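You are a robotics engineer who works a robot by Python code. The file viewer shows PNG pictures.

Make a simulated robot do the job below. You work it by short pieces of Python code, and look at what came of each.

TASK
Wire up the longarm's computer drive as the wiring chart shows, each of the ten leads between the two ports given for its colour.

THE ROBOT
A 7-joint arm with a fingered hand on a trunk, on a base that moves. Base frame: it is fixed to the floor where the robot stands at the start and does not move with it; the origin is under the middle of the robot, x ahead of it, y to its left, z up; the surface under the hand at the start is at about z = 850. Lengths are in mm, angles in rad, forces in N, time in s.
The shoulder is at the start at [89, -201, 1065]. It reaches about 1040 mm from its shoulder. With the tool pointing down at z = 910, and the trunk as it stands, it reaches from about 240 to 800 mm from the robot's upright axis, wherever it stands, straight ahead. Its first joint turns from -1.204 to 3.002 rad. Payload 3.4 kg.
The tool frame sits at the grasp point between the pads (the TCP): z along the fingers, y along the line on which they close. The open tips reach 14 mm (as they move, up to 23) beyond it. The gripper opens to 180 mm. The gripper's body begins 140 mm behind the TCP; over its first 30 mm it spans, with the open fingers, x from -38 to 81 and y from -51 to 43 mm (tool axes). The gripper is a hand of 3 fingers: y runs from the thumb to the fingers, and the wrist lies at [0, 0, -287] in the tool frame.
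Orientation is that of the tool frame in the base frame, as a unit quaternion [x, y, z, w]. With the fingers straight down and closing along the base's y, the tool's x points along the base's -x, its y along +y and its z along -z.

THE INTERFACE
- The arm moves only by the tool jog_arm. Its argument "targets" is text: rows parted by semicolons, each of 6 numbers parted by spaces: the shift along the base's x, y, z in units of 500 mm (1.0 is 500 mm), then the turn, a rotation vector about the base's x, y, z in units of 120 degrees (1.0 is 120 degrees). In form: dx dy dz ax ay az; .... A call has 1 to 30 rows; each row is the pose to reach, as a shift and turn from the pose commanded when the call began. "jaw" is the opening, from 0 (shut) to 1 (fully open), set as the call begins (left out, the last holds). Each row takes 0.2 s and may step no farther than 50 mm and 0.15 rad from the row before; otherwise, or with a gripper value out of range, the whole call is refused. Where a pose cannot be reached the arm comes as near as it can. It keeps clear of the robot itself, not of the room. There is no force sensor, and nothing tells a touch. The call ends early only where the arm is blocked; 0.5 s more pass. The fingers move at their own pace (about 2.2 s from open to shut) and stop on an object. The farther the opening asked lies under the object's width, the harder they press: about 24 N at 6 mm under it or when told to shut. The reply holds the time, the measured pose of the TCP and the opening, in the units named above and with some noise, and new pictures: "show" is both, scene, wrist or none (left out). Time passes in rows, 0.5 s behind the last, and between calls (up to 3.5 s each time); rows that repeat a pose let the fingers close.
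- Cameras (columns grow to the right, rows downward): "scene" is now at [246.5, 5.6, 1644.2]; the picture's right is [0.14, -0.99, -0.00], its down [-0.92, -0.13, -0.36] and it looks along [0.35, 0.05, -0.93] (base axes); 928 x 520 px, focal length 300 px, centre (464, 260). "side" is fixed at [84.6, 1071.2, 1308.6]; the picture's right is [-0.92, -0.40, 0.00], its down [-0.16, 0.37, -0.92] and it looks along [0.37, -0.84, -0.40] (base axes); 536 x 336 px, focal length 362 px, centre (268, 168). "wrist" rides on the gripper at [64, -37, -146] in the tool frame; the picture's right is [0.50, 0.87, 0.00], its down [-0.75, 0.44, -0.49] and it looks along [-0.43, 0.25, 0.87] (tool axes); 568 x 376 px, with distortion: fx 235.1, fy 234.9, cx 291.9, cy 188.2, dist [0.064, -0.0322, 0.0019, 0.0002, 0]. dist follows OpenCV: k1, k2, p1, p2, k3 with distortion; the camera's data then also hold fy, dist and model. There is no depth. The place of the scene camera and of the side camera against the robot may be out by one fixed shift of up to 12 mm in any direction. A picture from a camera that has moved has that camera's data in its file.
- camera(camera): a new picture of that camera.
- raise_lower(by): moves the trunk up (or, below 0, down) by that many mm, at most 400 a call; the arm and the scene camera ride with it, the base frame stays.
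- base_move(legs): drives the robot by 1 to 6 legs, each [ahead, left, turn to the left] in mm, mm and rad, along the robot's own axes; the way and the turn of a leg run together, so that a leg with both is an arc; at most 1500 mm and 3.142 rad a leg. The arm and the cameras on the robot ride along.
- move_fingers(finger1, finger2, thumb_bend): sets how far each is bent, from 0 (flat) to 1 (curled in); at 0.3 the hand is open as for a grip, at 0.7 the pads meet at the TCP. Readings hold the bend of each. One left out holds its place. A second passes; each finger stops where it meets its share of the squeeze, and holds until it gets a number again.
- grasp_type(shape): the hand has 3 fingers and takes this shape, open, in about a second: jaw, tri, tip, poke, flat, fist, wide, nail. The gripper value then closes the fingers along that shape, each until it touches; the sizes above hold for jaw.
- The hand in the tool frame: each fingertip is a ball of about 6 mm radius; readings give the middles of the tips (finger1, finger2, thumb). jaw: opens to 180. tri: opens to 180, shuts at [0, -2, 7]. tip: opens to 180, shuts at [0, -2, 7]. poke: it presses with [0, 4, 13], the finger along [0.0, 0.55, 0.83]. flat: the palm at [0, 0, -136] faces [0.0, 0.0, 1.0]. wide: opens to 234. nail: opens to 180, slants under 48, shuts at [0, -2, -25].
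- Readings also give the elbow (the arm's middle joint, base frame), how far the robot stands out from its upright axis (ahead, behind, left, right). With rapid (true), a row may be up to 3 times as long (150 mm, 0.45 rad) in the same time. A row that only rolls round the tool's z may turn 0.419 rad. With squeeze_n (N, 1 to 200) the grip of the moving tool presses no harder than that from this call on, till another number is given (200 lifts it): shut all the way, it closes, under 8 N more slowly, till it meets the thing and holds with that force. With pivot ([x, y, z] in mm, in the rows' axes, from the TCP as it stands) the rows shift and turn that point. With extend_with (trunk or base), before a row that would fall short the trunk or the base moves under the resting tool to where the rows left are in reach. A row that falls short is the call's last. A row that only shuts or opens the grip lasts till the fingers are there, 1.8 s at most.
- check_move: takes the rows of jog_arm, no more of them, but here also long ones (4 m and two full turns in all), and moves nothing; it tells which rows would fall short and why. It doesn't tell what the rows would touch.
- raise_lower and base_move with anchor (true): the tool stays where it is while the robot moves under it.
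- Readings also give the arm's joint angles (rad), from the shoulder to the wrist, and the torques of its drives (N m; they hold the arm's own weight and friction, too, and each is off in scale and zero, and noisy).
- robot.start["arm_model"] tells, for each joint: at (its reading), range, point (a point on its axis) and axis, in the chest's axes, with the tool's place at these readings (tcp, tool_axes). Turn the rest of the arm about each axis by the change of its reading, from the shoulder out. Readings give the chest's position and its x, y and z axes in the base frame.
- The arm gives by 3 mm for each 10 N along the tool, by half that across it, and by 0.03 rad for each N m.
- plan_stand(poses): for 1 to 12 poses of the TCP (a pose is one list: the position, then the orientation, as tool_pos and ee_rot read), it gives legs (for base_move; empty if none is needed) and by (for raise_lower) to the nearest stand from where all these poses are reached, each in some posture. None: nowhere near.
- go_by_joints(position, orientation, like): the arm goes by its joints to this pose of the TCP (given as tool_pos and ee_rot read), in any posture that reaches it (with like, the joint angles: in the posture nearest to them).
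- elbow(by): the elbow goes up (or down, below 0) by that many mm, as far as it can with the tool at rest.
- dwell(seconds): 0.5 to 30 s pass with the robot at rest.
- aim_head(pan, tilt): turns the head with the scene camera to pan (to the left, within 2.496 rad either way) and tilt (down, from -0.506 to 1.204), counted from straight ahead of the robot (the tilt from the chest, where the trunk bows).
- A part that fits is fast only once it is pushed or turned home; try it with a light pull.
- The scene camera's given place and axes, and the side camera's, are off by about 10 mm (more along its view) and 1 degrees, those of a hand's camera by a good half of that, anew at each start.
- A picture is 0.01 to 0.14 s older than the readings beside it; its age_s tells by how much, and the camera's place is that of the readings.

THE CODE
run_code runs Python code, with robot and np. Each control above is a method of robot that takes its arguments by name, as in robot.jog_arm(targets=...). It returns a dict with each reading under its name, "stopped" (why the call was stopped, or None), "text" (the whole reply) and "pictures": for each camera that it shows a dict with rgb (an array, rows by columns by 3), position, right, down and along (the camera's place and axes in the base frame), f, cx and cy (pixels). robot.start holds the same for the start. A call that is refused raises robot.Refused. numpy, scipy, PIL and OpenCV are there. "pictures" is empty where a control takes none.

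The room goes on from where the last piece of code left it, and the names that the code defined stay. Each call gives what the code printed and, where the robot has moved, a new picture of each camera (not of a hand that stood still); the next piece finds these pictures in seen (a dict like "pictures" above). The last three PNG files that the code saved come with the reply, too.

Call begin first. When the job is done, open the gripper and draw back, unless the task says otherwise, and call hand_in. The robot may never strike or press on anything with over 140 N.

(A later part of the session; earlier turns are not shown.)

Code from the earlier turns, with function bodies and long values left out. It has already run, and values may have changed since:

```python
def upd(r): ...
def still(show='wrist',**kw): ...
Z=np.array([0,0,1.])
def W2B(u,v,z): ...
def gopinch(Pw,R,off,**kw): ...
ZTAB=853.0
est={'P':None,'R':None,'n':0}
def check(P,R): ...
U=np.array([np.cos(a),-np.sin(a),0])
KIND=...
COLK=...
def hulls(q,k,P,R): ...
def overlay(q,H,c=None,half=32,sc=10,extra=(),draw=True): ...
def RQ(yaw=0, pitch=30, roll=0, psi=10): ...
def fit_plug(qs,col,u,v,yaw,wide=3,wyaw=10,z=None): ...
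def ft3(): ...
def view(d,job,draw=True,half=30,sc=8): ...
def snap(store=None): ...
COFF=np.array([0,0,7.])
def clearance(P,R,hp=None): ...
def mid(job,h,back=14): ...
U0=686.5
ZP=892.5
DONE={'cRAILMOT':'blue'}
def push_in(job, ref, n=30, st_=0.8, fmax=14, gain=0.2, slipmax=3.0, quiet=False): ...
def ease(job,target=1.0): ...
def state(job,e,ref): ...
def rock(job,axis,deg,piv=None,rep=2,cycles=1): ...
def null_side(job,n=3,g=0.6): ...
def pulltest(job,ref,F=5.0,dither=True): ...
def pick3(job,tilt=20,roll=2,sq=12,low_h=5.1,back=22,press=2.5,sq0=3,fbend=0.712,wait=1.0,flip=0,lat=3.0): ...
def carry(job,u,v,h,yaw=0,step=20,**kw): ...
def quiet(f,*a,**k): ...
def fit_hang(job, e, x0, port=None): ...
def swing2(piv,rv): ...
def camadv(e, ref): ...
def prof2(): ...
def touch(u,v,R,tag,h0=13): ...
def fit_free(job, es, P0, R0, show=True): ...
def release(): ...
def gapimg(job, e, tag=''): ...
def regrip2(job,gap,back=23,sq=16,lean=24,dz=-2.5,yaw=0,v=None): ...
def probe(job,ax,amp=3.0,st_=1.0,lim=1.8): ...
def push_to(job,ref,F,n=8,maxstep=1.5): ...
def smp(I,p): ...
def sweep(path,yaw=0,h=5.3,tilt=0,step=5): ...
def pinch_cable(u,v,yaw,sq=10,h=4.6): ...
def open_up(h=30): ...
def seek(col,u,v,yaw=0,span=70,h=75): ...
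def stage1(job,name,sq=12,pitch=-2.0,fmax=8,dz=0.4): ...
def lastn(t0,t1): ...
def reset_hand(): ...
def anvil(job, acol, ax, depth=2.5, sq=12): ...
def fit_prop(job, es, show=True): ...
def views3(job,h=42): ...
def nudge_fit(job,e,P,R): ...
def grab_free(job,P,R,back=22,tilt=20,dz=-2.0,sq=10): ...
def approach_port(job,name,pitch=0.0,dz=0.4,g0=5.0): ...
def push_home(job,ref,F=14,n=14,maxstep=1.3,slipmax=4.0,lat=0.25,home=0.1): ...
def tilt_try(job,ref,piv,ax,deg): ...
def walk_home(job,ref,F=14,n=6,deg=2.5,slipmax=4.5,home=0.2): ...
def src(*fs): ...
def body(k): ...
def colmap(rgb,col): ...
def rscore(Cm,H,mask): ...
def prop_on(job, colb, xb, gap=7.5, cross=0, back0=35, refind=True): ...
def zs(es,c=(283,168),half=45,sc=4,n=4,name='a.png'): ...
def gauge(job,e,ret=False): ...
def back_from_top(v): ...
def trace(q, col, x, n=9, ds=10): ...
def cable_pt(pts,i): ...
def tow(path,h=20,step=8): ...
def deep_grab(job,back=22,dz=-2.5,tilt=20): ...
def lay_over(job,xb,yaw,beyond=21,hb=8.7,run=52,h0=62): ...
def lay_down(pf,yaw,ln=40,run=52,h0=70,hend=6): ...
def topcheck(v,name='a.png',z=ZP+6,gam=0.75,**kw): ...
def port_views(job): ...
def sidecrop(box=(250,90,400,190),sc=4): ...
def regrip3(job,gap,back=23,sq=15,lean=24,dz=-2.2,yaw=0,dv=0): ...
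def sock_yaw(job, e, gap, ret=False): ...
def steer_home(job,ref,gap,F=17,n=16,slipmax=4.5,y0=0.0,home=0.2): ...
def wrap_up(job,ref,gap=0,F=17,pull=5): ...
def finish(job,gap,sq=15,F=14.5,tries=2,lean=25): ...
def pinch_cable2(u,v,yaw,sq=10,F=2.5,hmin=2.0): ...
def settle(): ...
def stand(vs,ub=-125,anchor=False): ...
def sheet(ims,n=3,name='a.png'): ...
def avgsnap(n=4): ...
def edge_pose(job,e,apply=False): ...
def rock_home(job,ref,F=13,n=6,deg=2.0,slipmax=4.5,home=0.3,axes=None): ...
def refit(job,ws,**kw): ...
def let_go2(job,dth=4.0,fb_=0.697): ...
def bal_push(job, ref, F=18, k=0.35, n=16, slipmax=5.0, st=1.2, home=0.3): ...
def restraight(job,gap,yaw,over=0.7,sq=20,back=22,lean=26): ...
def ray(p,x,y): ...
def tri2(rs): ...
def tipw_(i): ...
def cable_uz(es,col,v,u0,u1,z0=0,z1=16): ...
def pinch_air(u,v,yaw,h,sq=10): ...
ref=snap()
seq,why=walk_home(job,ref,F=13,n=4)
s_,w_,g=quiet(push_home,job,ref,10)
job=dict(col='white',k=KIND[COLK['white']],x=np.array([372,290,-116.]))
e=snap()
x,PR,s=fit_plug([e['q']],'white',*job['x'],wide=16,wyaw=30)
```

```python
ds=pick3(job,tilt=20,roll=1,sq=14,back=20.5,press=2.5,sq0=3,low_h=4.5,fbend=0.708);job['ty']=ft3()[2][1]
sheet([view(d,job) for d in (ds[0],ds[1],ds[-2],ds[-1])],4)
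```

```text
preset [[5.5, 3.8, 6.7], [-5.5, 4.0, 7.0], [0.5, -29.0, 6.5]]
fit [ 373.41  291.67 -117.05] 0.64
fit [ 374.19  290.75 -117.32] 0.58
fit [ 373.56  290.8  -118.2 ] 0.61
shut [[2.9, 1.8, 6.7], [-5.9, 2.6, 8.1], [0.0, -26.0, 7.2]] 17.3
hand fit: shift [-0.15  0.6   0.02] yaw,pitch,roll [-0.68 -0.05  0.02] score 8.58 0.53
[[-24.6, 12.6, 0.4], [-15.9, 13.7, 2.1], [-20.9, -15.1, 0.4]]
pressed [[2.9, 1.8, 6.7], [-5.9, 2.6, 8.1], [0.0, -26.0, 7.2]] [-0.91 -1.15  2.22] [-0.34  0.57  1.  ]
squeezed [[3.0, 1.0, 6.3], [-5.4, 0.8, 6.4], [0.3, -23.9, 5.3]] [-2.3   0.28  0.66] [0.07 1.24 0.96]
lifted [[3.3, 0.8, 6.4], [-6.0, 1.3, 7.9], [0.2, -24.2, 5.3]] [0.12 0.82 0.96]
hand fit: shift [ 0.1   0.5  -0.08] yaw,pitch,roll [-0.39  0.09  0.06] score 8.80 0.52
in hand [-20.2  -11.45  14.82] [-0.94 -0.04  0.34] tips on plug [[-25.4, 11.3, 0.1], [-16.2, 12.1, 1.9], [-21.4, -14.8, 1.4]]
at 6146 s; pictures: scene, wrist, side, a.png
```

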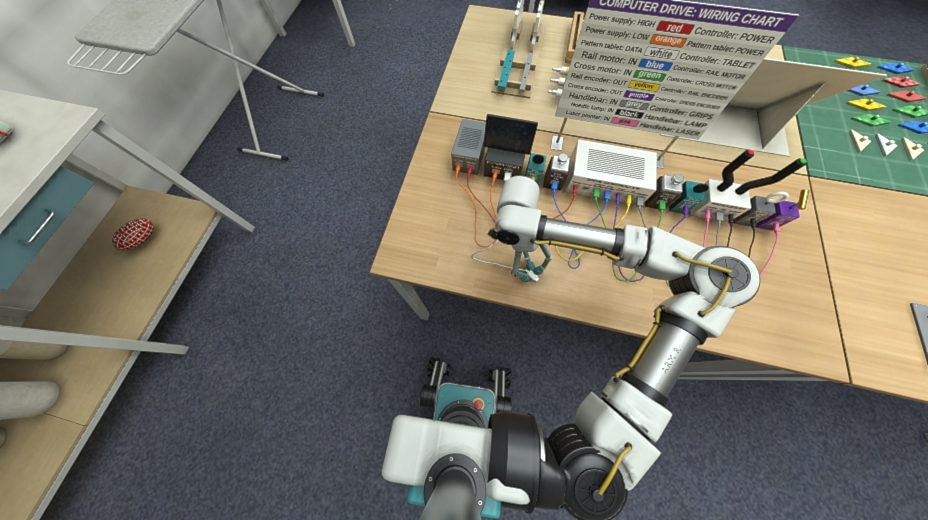

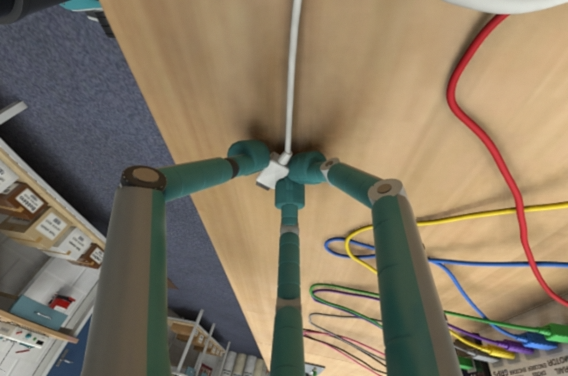

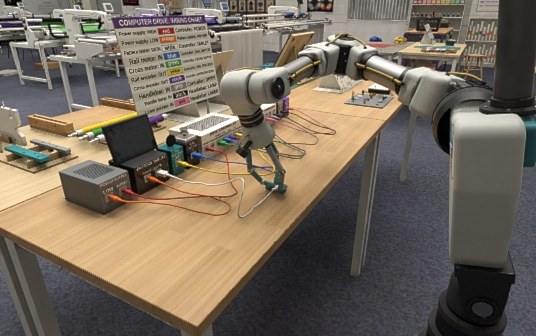

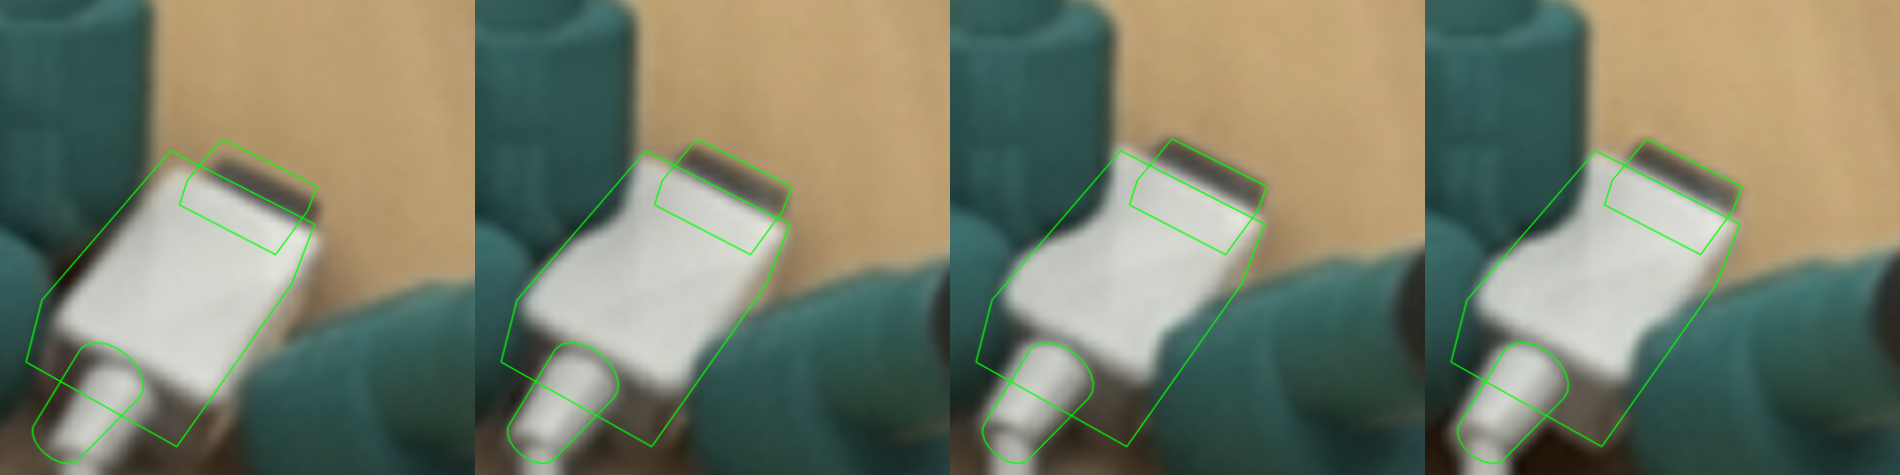

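```python
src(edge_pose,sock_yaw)
e=carry(job,375,268,50,yaw=-110,step=10);e=carry(job,440,232,62,yaw=-70,step=15);e=carry(job,510,192,62,yaw=-30,step=15);e=carry(job,585,177,55,yaw=0,step=15)
print(edge_pose(job,avgsnap()))
```

```text
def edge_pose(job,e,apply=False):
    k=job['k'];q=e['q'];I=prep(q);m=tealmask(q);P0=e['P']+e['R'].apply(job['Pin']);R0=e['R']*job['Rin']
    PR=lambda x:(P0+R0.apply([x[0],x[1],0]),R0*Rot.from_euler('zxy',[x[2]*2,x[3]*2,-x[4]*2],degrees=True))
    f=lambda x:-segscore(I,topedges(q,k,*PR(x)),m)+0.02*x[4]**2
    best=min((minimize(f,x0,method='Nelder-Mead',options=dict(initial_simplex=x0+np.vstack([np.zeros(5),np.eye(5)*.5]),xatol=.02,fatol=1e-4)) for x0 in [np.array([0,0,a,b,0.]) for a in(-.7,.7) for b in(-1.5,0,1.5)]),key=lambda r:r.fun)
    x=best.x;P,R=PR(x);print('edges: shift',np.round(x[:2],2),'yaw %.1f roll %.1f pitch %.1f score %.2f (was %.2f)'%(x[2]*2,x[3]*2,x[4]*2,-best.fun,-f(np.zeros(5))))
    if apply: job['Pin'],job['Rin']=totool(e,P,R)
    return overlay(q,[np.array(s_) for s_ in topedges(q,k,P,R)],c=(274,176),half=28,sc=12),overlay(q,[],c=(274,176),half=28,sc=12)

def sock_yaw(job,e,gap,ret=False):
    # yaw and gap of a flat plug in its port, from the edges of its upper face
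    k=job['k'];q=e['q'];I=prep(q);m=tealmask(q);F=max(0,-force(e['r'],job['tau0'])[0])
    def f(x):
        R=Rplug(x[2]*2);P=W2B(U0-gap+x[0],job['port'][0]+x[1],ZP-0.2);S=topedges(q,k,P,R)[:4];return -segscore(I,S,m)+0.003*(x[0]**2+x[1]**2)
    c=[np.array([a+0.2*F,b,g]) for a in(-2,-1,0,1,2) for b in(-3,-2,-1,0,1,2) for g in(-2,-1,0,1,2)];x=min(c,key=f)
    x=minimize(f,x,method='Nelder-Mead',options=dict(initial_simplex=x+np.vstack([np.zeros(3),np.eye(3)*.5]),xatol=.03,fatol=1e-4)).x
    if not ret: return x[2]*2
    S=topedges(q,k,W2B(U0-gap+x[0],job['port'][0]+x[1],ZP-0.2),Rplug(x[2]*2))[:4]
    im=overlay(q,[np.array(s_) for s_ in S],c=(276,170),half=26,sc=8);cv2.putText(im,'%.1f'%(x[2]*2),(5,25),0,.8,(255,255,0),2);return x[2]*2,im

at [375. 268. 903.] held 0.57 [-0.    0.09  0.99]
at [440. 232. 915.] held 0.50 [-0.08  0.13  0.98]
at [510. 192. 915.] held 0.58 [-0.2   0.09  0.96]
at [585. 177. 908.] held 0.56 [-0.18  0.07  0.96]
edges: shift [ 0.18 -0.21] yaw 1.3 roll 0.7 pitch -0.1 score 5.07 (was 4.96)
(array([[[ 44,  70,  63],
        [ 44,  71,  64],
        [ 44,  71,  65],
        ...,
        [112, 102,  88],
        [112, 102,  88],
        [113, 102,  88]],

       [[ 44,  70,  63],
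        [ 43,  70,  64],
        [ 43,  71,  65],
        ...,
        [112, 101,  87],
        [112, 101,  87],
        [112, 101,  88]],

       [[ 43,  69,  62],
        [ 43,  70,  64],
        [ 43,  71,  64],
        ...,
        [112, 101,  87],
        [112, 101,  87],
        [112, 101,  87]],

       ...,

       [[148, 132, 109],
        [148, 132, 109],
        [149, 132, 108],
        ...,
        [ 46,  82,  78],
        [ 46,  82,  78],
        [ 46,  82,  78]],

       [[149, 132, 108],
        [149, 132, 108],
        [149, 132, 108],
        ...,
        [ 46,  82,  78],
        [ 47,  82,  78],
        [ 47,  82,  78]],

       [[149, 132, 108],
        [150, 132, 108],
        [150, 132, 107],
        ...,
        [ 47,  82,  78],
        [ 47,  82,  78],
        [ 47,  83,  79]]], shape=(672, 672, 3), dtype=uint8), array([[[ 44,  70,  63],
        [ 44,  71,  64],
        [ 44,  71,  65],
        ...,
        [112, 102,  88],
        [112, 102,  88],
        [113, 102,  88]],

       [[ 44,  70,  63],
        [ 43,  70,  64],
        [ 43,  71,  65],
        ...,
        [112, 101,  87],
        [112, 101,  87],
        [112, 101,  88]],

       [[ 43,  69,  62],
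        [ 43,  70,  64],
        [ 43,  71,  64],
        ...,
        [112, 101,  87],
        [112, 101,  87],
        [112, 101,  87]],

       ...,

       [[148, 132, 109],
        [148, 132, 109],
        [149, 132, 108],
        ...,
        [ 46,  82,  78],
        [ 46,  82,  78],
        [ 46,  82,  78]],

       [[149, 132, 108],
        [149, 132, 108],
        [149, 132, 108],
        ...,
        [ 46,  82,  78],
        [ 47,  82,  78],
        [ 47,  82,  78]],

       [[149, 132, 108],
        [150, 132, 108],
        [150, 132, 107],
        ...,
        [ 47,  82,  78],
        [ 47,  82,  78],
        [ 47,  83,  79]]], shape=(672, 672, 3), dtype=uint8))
at 6155 s; pictures: scene, wrist, side
```

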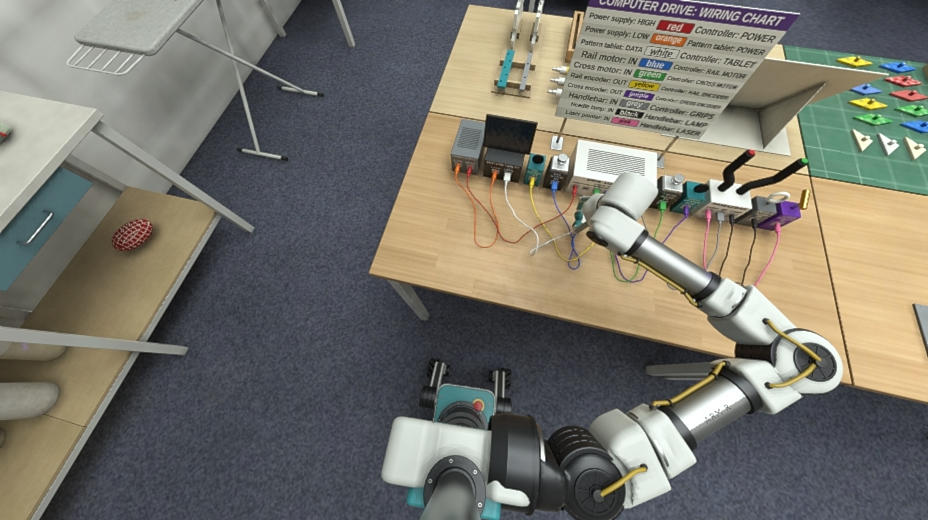

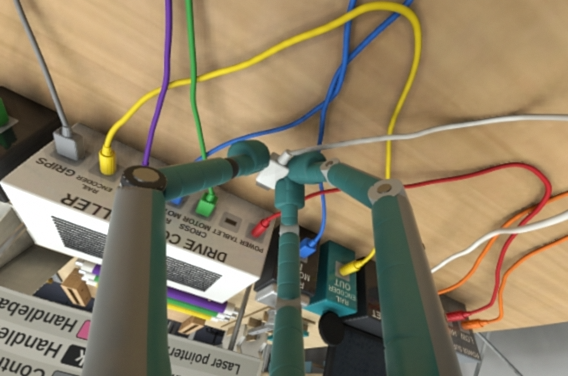

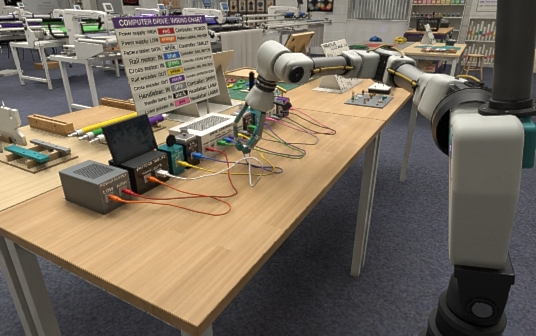

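```python
ims=edge_pose(job,avgsnap(),apply=True);job['frozen']=True
ref=approach_port(job,'cTABLET',pitch=-0.3,dz=0.1,g0=5);print(job['port'],clearance(est['P'],est['R']),clearance(est['P']+U*13,est['R']));sheet([ims[0],view(ref,job)],2)
```

```text
edges: shift [ 0.16 -0.23] yaw 1.2 roll 0.7 pitch -0.2 score 5.06 (was 4.94)
at [647. 177. 893.] held 0.53 [-0.12  0.06  0.95]
18 hole [177.49 891.85   0.99]
11 hole [177.46 890.99   0.97]
(np.float64(177.47670888821284), np.float64(891.4205678383508)) (13.066830324968901, 33.404270777194256) (0.5888308732997398, 33.404270777194256)
at 6163 s; pictures: scene, wrist, side, a.png
```

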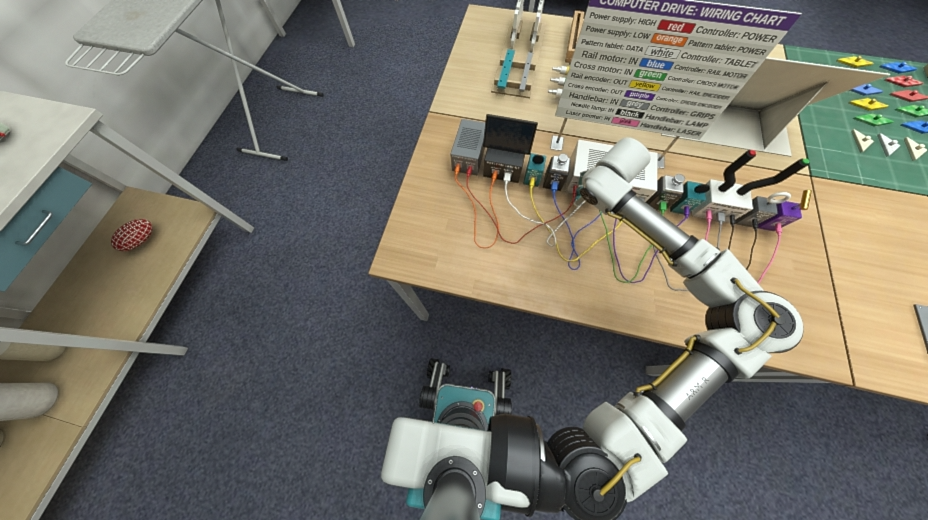

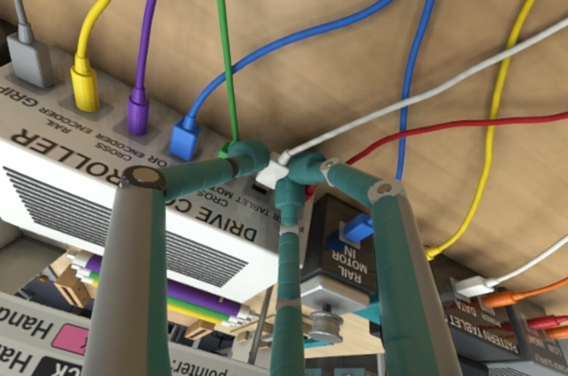

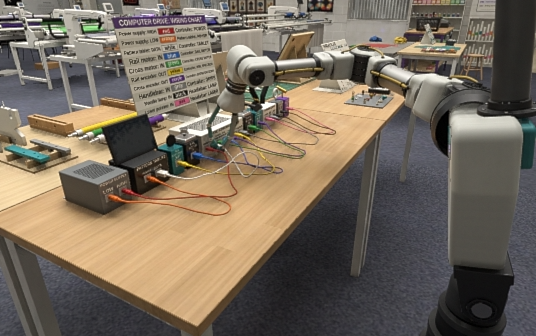

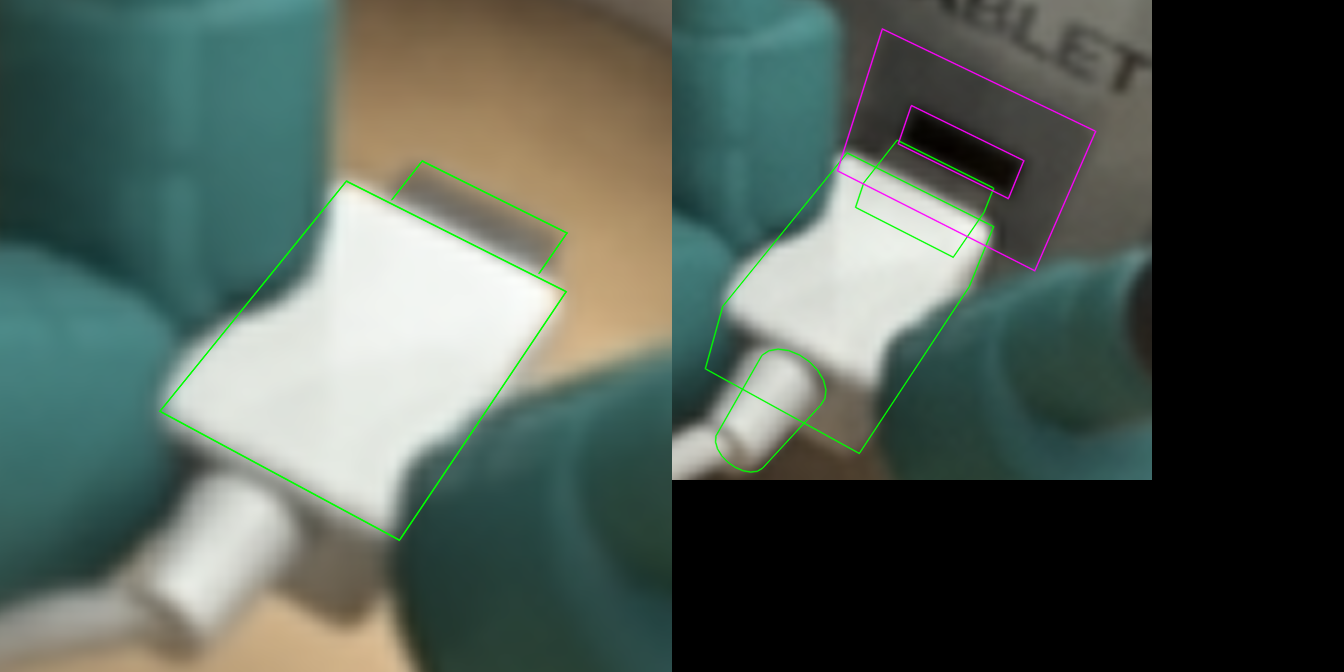

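```python
seq=push_in(job,ref,n=22,st_=.9,fmax=8,gain=.15,slipmax=2);e=seq[-1];g=gauge(job,e);print('gauge',g);sheet([view(e,job),sock_yaw(job,e,np.clip(g,0,9),True)[1],gauge(job,e,True)[1]],3)
```

```text
cmd -4.1 depth -4.0 slip 0.0 (1.00) F [ 0.4 -0.  -0.5] v,z [0.1 0.2]
cmd -3.2 depth -3.2 slip 0.0 (1.00) F [ 0.3 -0.1 -0.2] v,z [0.1 0.2]
cmd -2.3 depth -2.3 slip 0.1 (1.00) F [ 0.3 -0.1 -0.5] v,z [0.1 0.2]
cmd -1.4 depth -1.4 slip 0.1 (1.00) F [ 0.2 -0.  -0.2] v,z [0.1 0.2]
cmd -0.5 depth -0.4 slip 0.1 (1.00) F [ 0.5 -0.2 -0.8] v,z [0.1 0.2]
cmd 0.4 depth -0.2 slip 0.2 (1.00) F [-1.1  0.   0.1] v,z [0.1 0.2]
cmd 1.3 depth 0.7 slip 0.3 (0.99) F [-0.9 -0.1 -0.9] v,z [0.1 0.2]
cmd 2.2 depth 1.1 slip 0.6 (0.98) F [-1.5 -0.3 -1. ] v,z [0.1 0.2]
cmd 3.1 depth 1.3 slip 0.7 (0.98) F [-2.9 -0.2 -0. ] v,z [0.1 0.1]
cmd 4.0 depth 1.6 slip 1.0 (0.98) F [-4.2 -0.4 -0.1] v,z [0.1 0.1]
cmd 4.9 depth 1.9 slip 1.1 (0.97) F [-5.6 -0.5  0.1] v,z [0.1 0.1]
cmd 5.8 depth 2.4 slip 1.2 (0.97) F [-6.5 -0.2  0.3] v,z [0.1 0.1]
cmd 6.7 depth 3.0 slip 1.3 (0.96) F [-6.9 -0.5  0.2] v,z [0.1 0.1]
cmd 7.6 depth 3.1 slip 1.5 (0.95) F [-8.7 -0.2  0.4] v,z [0.1 0.1]
end: force peak 8.7 depth 3.1
gauge 4.9
at 6175 s; pictures: scene, wrist, side, a.png
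```

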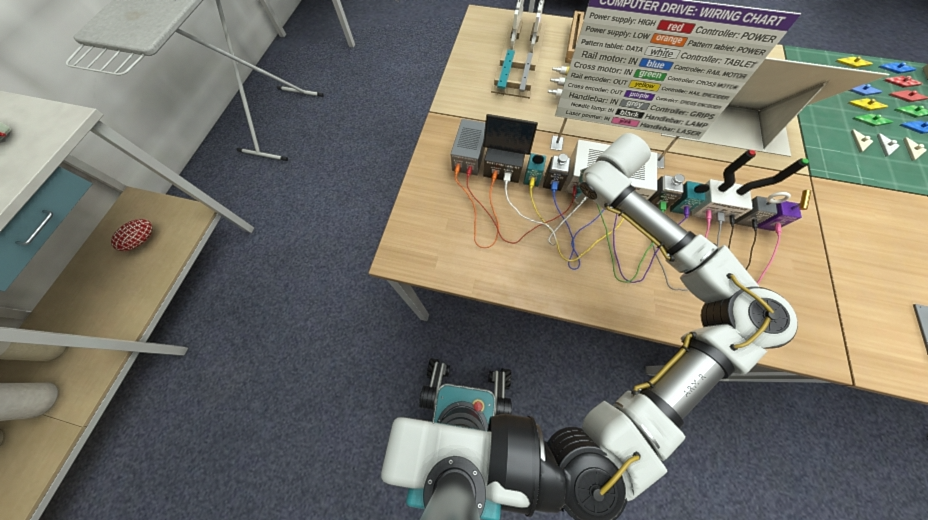

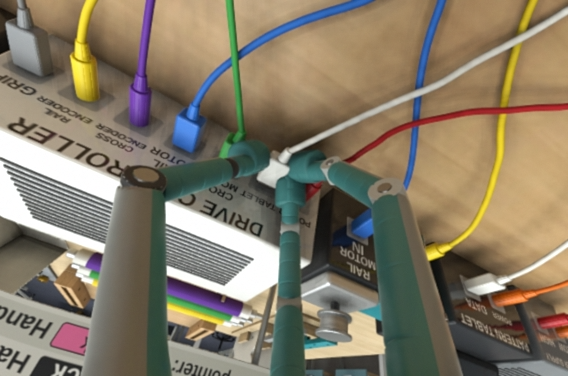

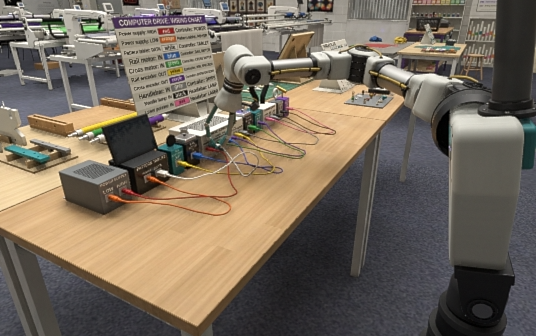

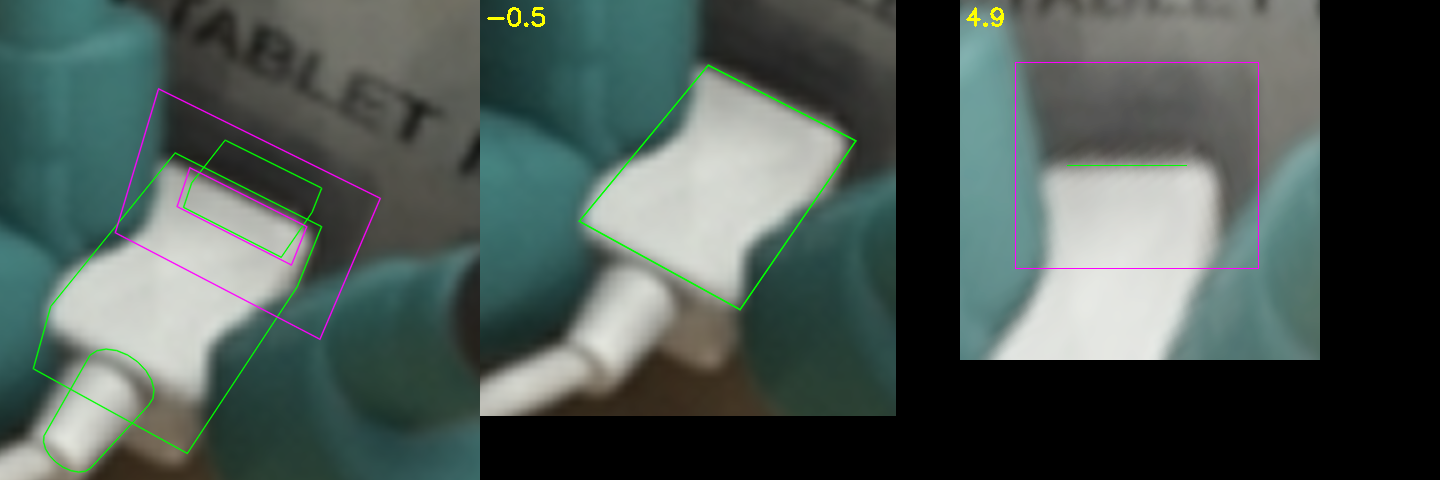

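```python
print(ease(job,1.5));still('none',jaw=0,squeeze_n=19);upd(robot.dwell(seconds=0.5));print(null_side(job));job['ty']=ft3()[2][1];ref=snap();job['ref']=ref;job['turn']=0
print(ft3(),gauge(job,ref),sock_yaw(job,ref,4.9))
print(bal_push(job,ref,F=17,k=0.25));print(clearance(est['P'],est['R']))
```

```text
[-1.9  -0.23 -1.55]
[-0.  -0.2 -0.2]
[[2.8, 0.7, 7.1], [-4.6, 0.5, 6.7], [-0.1, -23.2, 5.2]] 4.9 -0.7344641270416836
 F [-2.3 -0.3  0. ] turn 0.7 slip 0.1 gauge 5.1 yaw -0.4 [[2.8, 0.7, 7.1], [-3.7, 2.4, 5.9], [-0.3, -22.9, 5.6]]
 F [-4.4 -0.2  0.1] turn 1.2 slip 0.3 gauge 5.1 yaw -1.0 [[2.8, 0.7, 7.1], [-3.7, 2.4, 5.9], [-0.3, -22.9, 5.6]]
 F [-7.8 -0.5  0.1] turn 1.8 slip 0.6 gauge 4.7 yaw -0.3 [[2.8, 0.7, 7.1], [-4.3, 0.0, 7.1], [-0.3, -22.9, 5.6]]
 F [-9.2  0.1  0.7] turn 2.6 slip 0.7 gauge 4.9 yaw -0.7 [[2.8, 0.7, 7.1], [-3.0, 2.3, 7.2], [-0.3, -22.9, 5.6]]
 F [-12.3   0.6   0.7] turn 3.0 slip 1.1 gauge 4.4 yaw -0.0 [[4.3, 1.0, 7.1], [-3.0, 2.3, 7.2], [0.0, -24.0, 5.7]]
 F [-13.1   0.5   0.9] turn 3.7 slip 1.2 gauge 4.3 yaw -2.4 [[4.3, 1.0, 7.1], [-2.7, 1.0, 6.6], [0.0, -24.0, 5.7]]
 F [-16.8   0.9   1.1] turn 3.9 slip 1.9 gauge 4.0 yaw -2.5 [[4.6, 0.7, 6.7], [-2.1, 1.1, 7.4], [0.0, -24.0, 5.7]]
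end: force
('force', np.float64(4.0))
(-2.665125739321697, 32.19517520968668)
at 6184 s; pictures: scene, wrist, side, a.png
```

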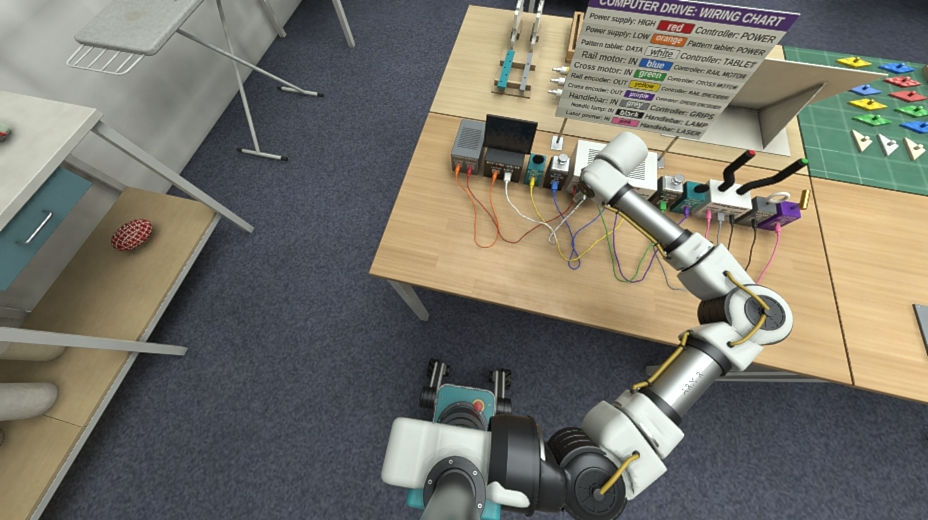

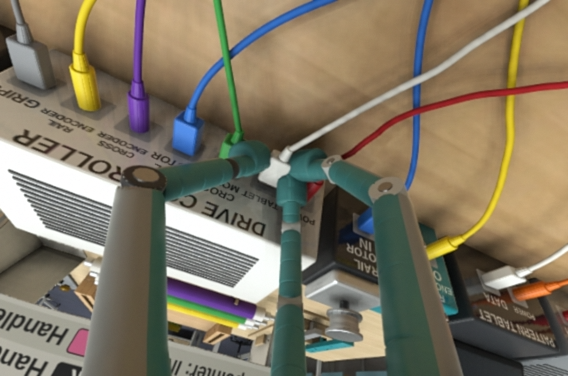

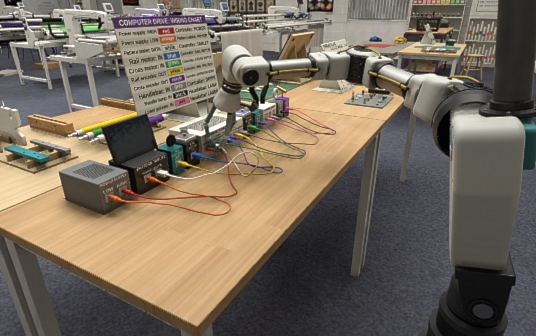

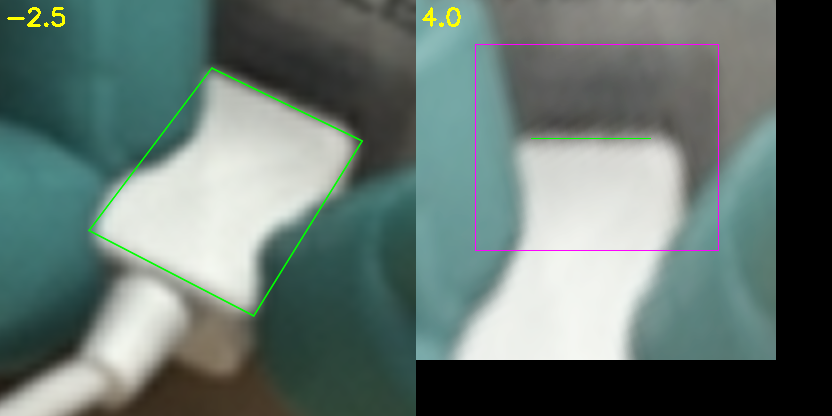

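```python
piv=W2B(U0,job['port'][0],ZP-0.3)
for ax,nm in((Z,'Z'),(U,'U'),(Z,'Z')):
    e=rock(job,ax,2.0,piv);f,sl,dp=state(job,e,ref);g=gauge(job,e);print(nm,np.round(f,1),'slip %.1f gauge %.1f yaw %.1f'%(sl,g,sock_yaw(job,e,np.clip(g,0,9))),ft3())
sheet([sock_yaw(job,e,np.clip(g,0,9),True)[1],gauge(job,e,True)[1]],2)
```

```text
Z [-13.1   0.3   1.9] slip 1.9 gauge 3.9 yaw -1.9 [[5.7, 0.1, 6.9], [-2.1, 1.1, 7.4], [0.0, -24.0, 5.7]]
U [-15.8   1.7   0.1] slip 2.1 gauge 3.9 yaw -1.1 [[5.7, 0.1, 6.9], [-0.4, 1.1, 7.4], [0.0, -24.0, 5.7]]
Z [-13.5   0.9   1.6] slip 2.0 gauge 3.8 yaw -0.1 [[5.7, 0.1, 6.9], [-0.6, 0.5, 7.1], [-0.3, -25.2, 6.4]]
at 6191 s; pictures: scene, wrist, side, a.png
```

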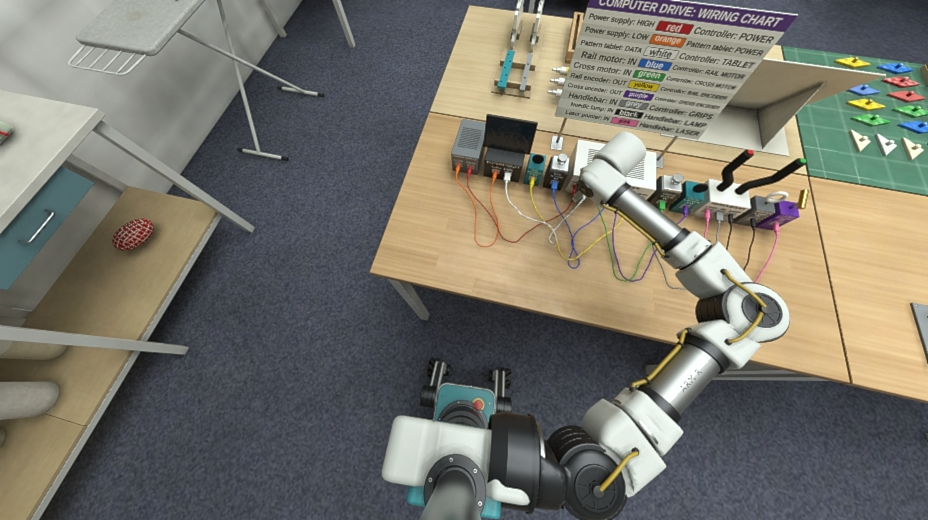

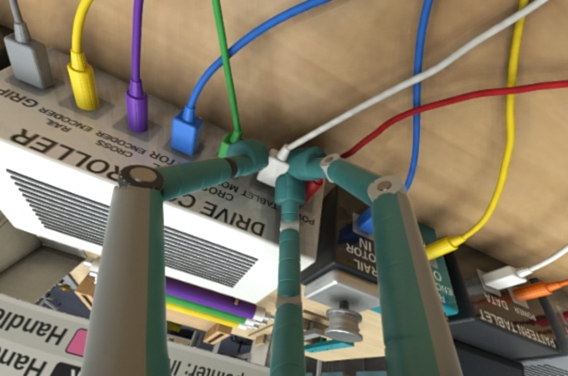

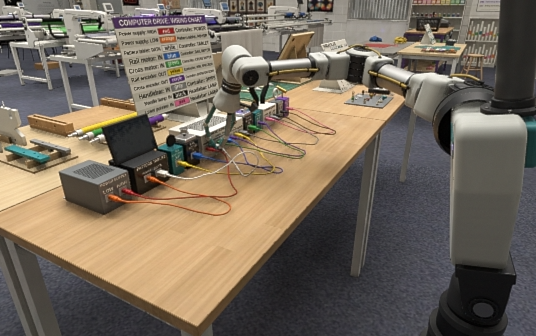

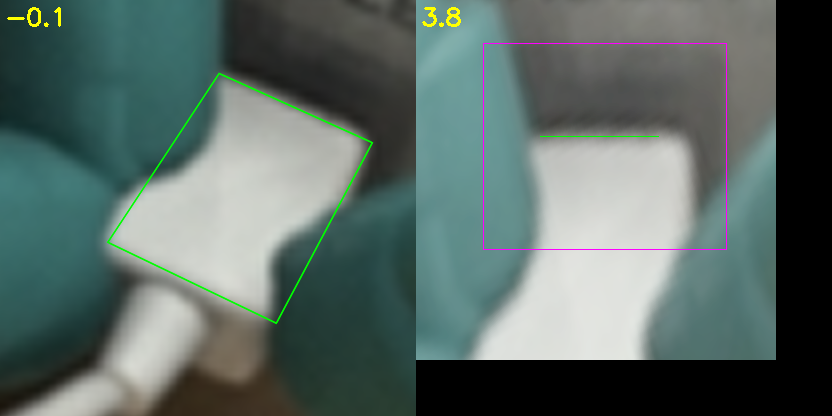

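```python
print(ease(job,0.5));print(ft3());let_go2(job,dth=3.2);e=snap();im=topcheck(178,z=ZP+3,w=45,res=12)
```

```text
[-0.12  2.51 -0.72]
[[2.6, 0.3, 7.2], [-3.3, 0.4, 8.0], [-0.3, -24.3, 5.7]]
at 6210 s; pictures: scene, wrist, side, a.png
```

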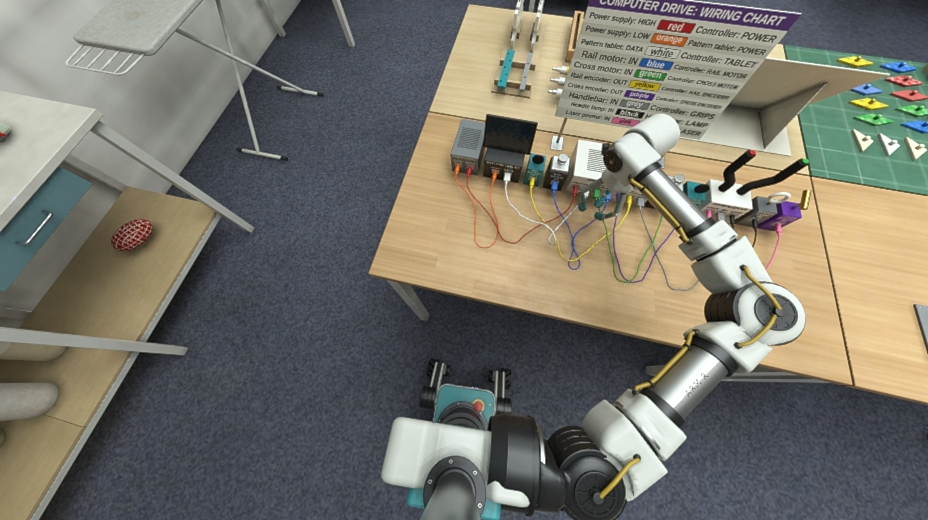

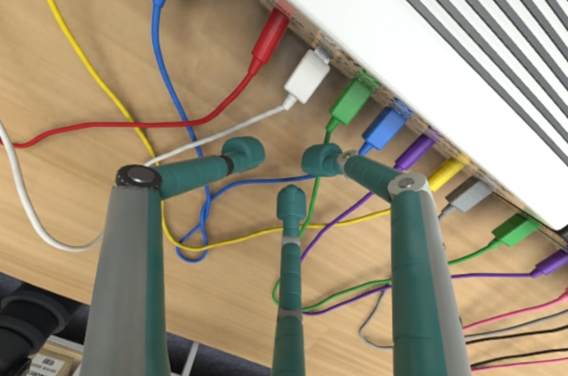

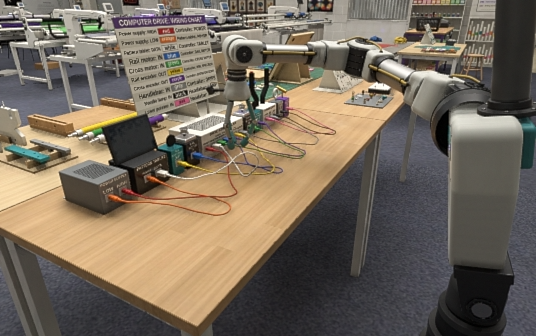

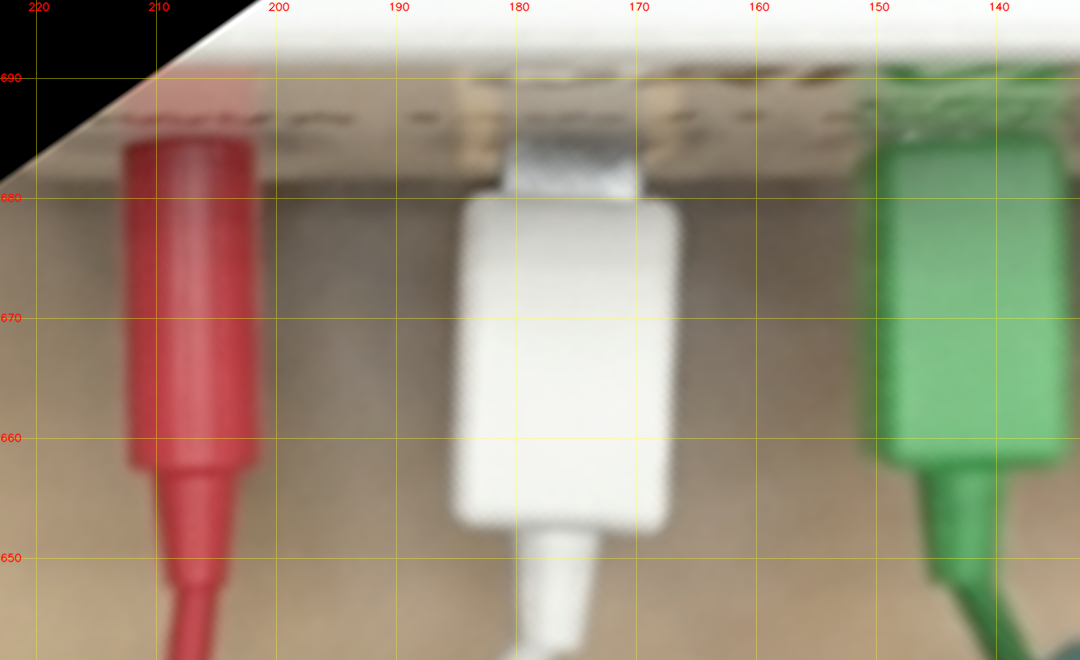

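```python
ref=restraight(job,4.8,-2.3,over=0.3,sq=20,back=21.5,lean=27);job['ty']=ft3()[2][1];print(clearance(est['P'],est['R']))
```

```text
plate [-0.4 -0.2] [-0.2 -0.7]
4 N [[5.1, 1.8, 7.3], [-4.1, 1.1, 7.8], [0.5, -25.5, 6.8]] [ 1.  -0.3 -1.1]
10 N [[4.3, 2.5, 7.2], [-4.0, 1.3, 7.6], [0.1, -24.0, 6.6]] [ 0.8 -0.7 -1. ]
20 N [[3.3, 2.7, 6.9], [-4.1, 1.8, 6.5], [0.4, -23.1, 6.4]] [ 1.2 -1.  -1. ]
[ 0.4 -0.6 -0. ]
[ 0.4 -0.2 -0. ]
yaw -4.8 gauge 3.6
(11.917204252608768, 31.024530911020975)
at 6229 s; pictures: scene, wrist, side, b.png
```

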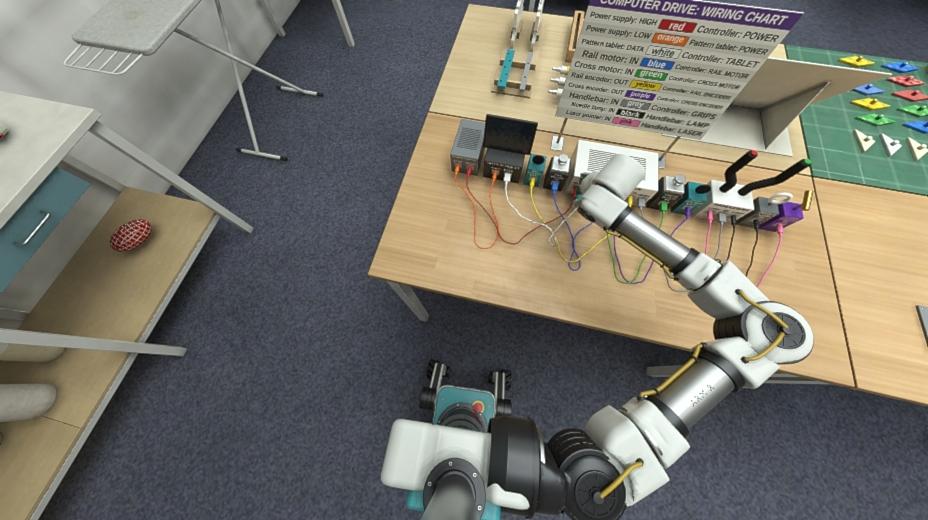

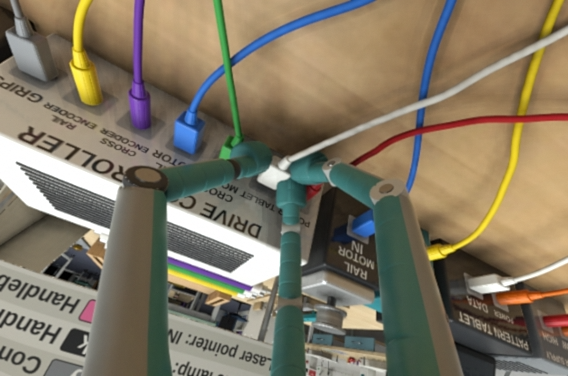

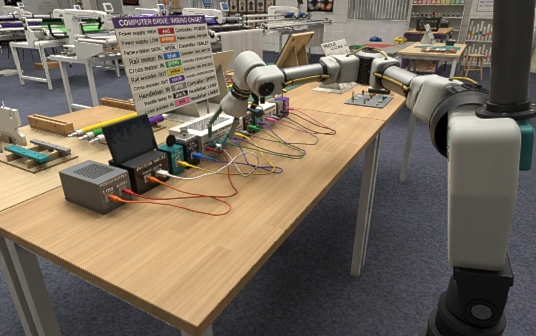

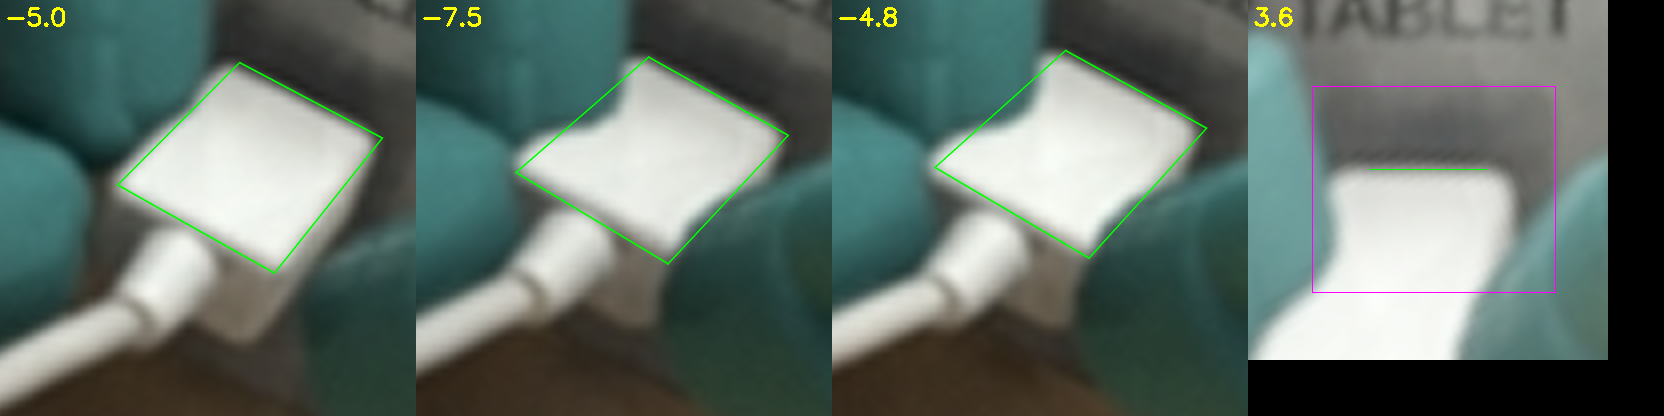

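```python
swing2(W2B(U0+2.5,job['port'][0],ZP-0.3),Z*np.radians(1.0));print(null_side(job));ref=snap();job['ref']=ref;job['turn']=0;print(sock_yaw(job,ref,4.8))
print(bal_push(job,ref,F=16,k=0.1,home=-0.8));print(clearance(est['P'],est['R']))
```

```text
[ 0.5  0.5 -0.2]
-2.3801601942372845
 F [-2.   0.6  0.2] turn 0.3 slip 0.2 gauge 3.8 yaw -1.8 [[3.2, 1.6, 6.6], [-2.3, 2.2, 6.8], [0.9, -21.9, 6.5]]
 F [-4.   0.3 -0.7] turn 0.5 slip 0.5 gauge 3.7 yaw -2.8 [[2.8, 1.6, 8.0], [-2.3, 2.2, 6.8], [0.9, -21.9, 6.5]]
 F [-6.5  0.2  0.9] turn 0.7 slip 0.6 gauge 3.8 yaw -3.2 [[2.8, 1.6, 8.0], [-2.3, 2.2, 6.8], [0.0, -22.7, 6.5]]
 F [-7.6  0.3 -0.2] turn 0.9 slip 1.1 gauge 4.1 yaw -2.2 [[2.8, 1.6, 8.0], [-2.3, 2.2, 6.8], [0.0, -22.7, 6.5]]
 F [-11.    0.1   0.2] turn 1.0 slip 1.3 gauge 3.5 yaw -2.1 [[2.8, 1.6, 8.0], [-2.3, 2.2, 6.8], [0.0, -22.7, 6.5]]
 F [-13.5  -0.2   0.7] turn 1.4 slip 1.8 gauge 3.5 yaw -2.5 [[2.8, 1.6, 8.0], [-2.0, 1.9, 7.2], [0.0, -22.7, 6.5]]
 F [-14.9  -0.2   1. ] turn 1.6 slip 2.1 gauge 3.4 yaw -2.2 [[5.6, 2.6, 7.0], [-2.0, 1.9, 7.2], [0.0, -22.7, 6.5]]
 F [-14.8  -0.5   0.4] turn 1.6 slip 2.2 gauge 3.2 yaw -2.4 [[5.6, 2.6, 7.0], [-2.0, 1.9, 7.2], [0.0, -22.7, 6.5]]
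 F [-15.4   0.2   0.4] turn 1.6 slip 2.4 gauge 3.0 yaw -1.0 [[5.6, 2.6, 7.0], [-2.0, 1.9, 7.2], [0.0, -22.7, 6.5]]
end: force
('force', np.float64(3.0))
(3.567686317895946, 29.067634623780577)
at 6239 s; pictures: scene, wrist, side, a.png
```

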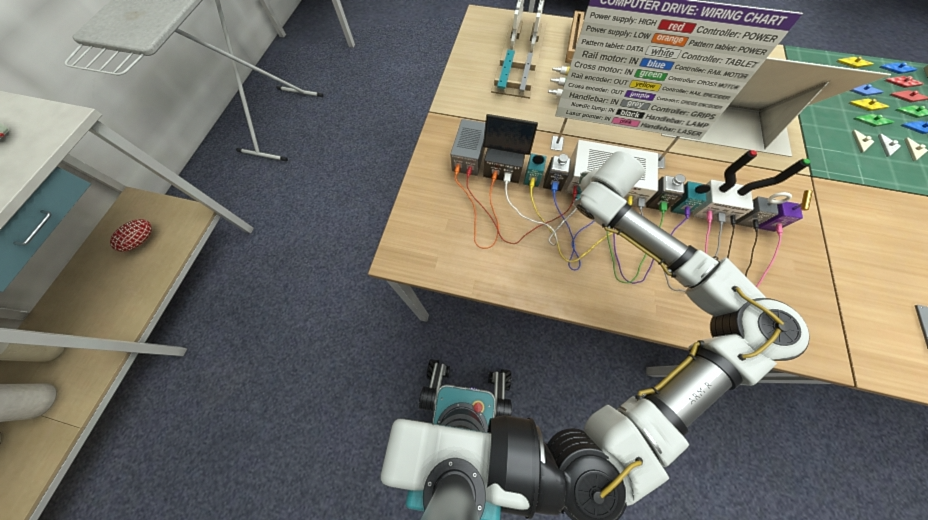

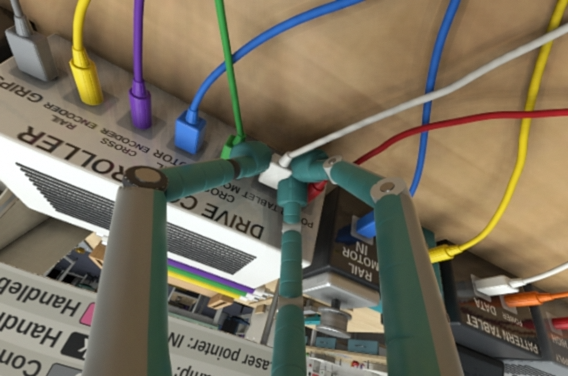

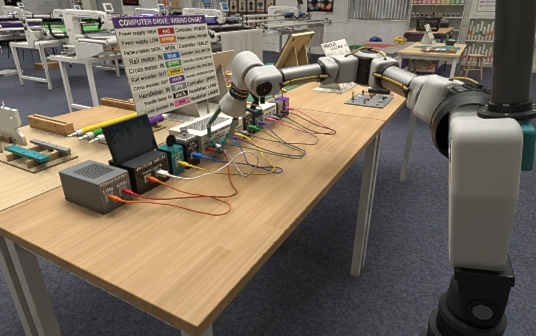

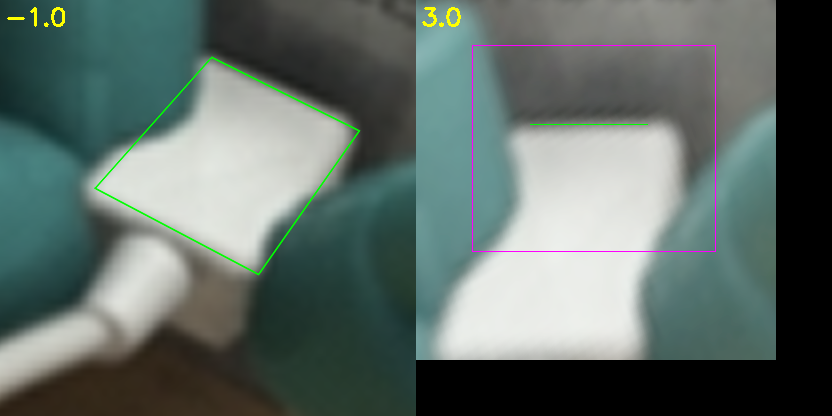

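```python
print(rock_home(job,ref,F=17,n=3,deg=2,axes=[U,Z,U],home=-0.8));print(clearance(est['P'],est['R']))
```

```text
push [-16.6  -0.3   0.9] slip 2.9 depth 5.0 gauge 3.3 | rock [-15.2  -1.    0.7] slip 3.3 depth 5.2 gauge 2.9 yaw 0.0 [0.0, -22.7, 6.5]
push [-16.6  -0.5   1.3] slip 3.4 depth 6.1 gauge 1.9 | rock [-12.8  -0.9   0.3] slip 3.3 depth 7.5 gauge 0.3 yaw 0.5 [0.0, -22.7, 6.5]
push [-17.3  -0.5   1.9] slip 3.8 depth 9.4 gauge -0.6 | rock [-17.1  -0.3   0.7] slip 4.5 depth 8.8 gauge -0.9 yaw 0.6 [0.0, -22.7, 6.5]
end: home
('home', np.float64(-0.9))
(-1.4908824764663091, 27.28056193190207)
at 6249 s; pictures: scene, wrist, side, a.png
```

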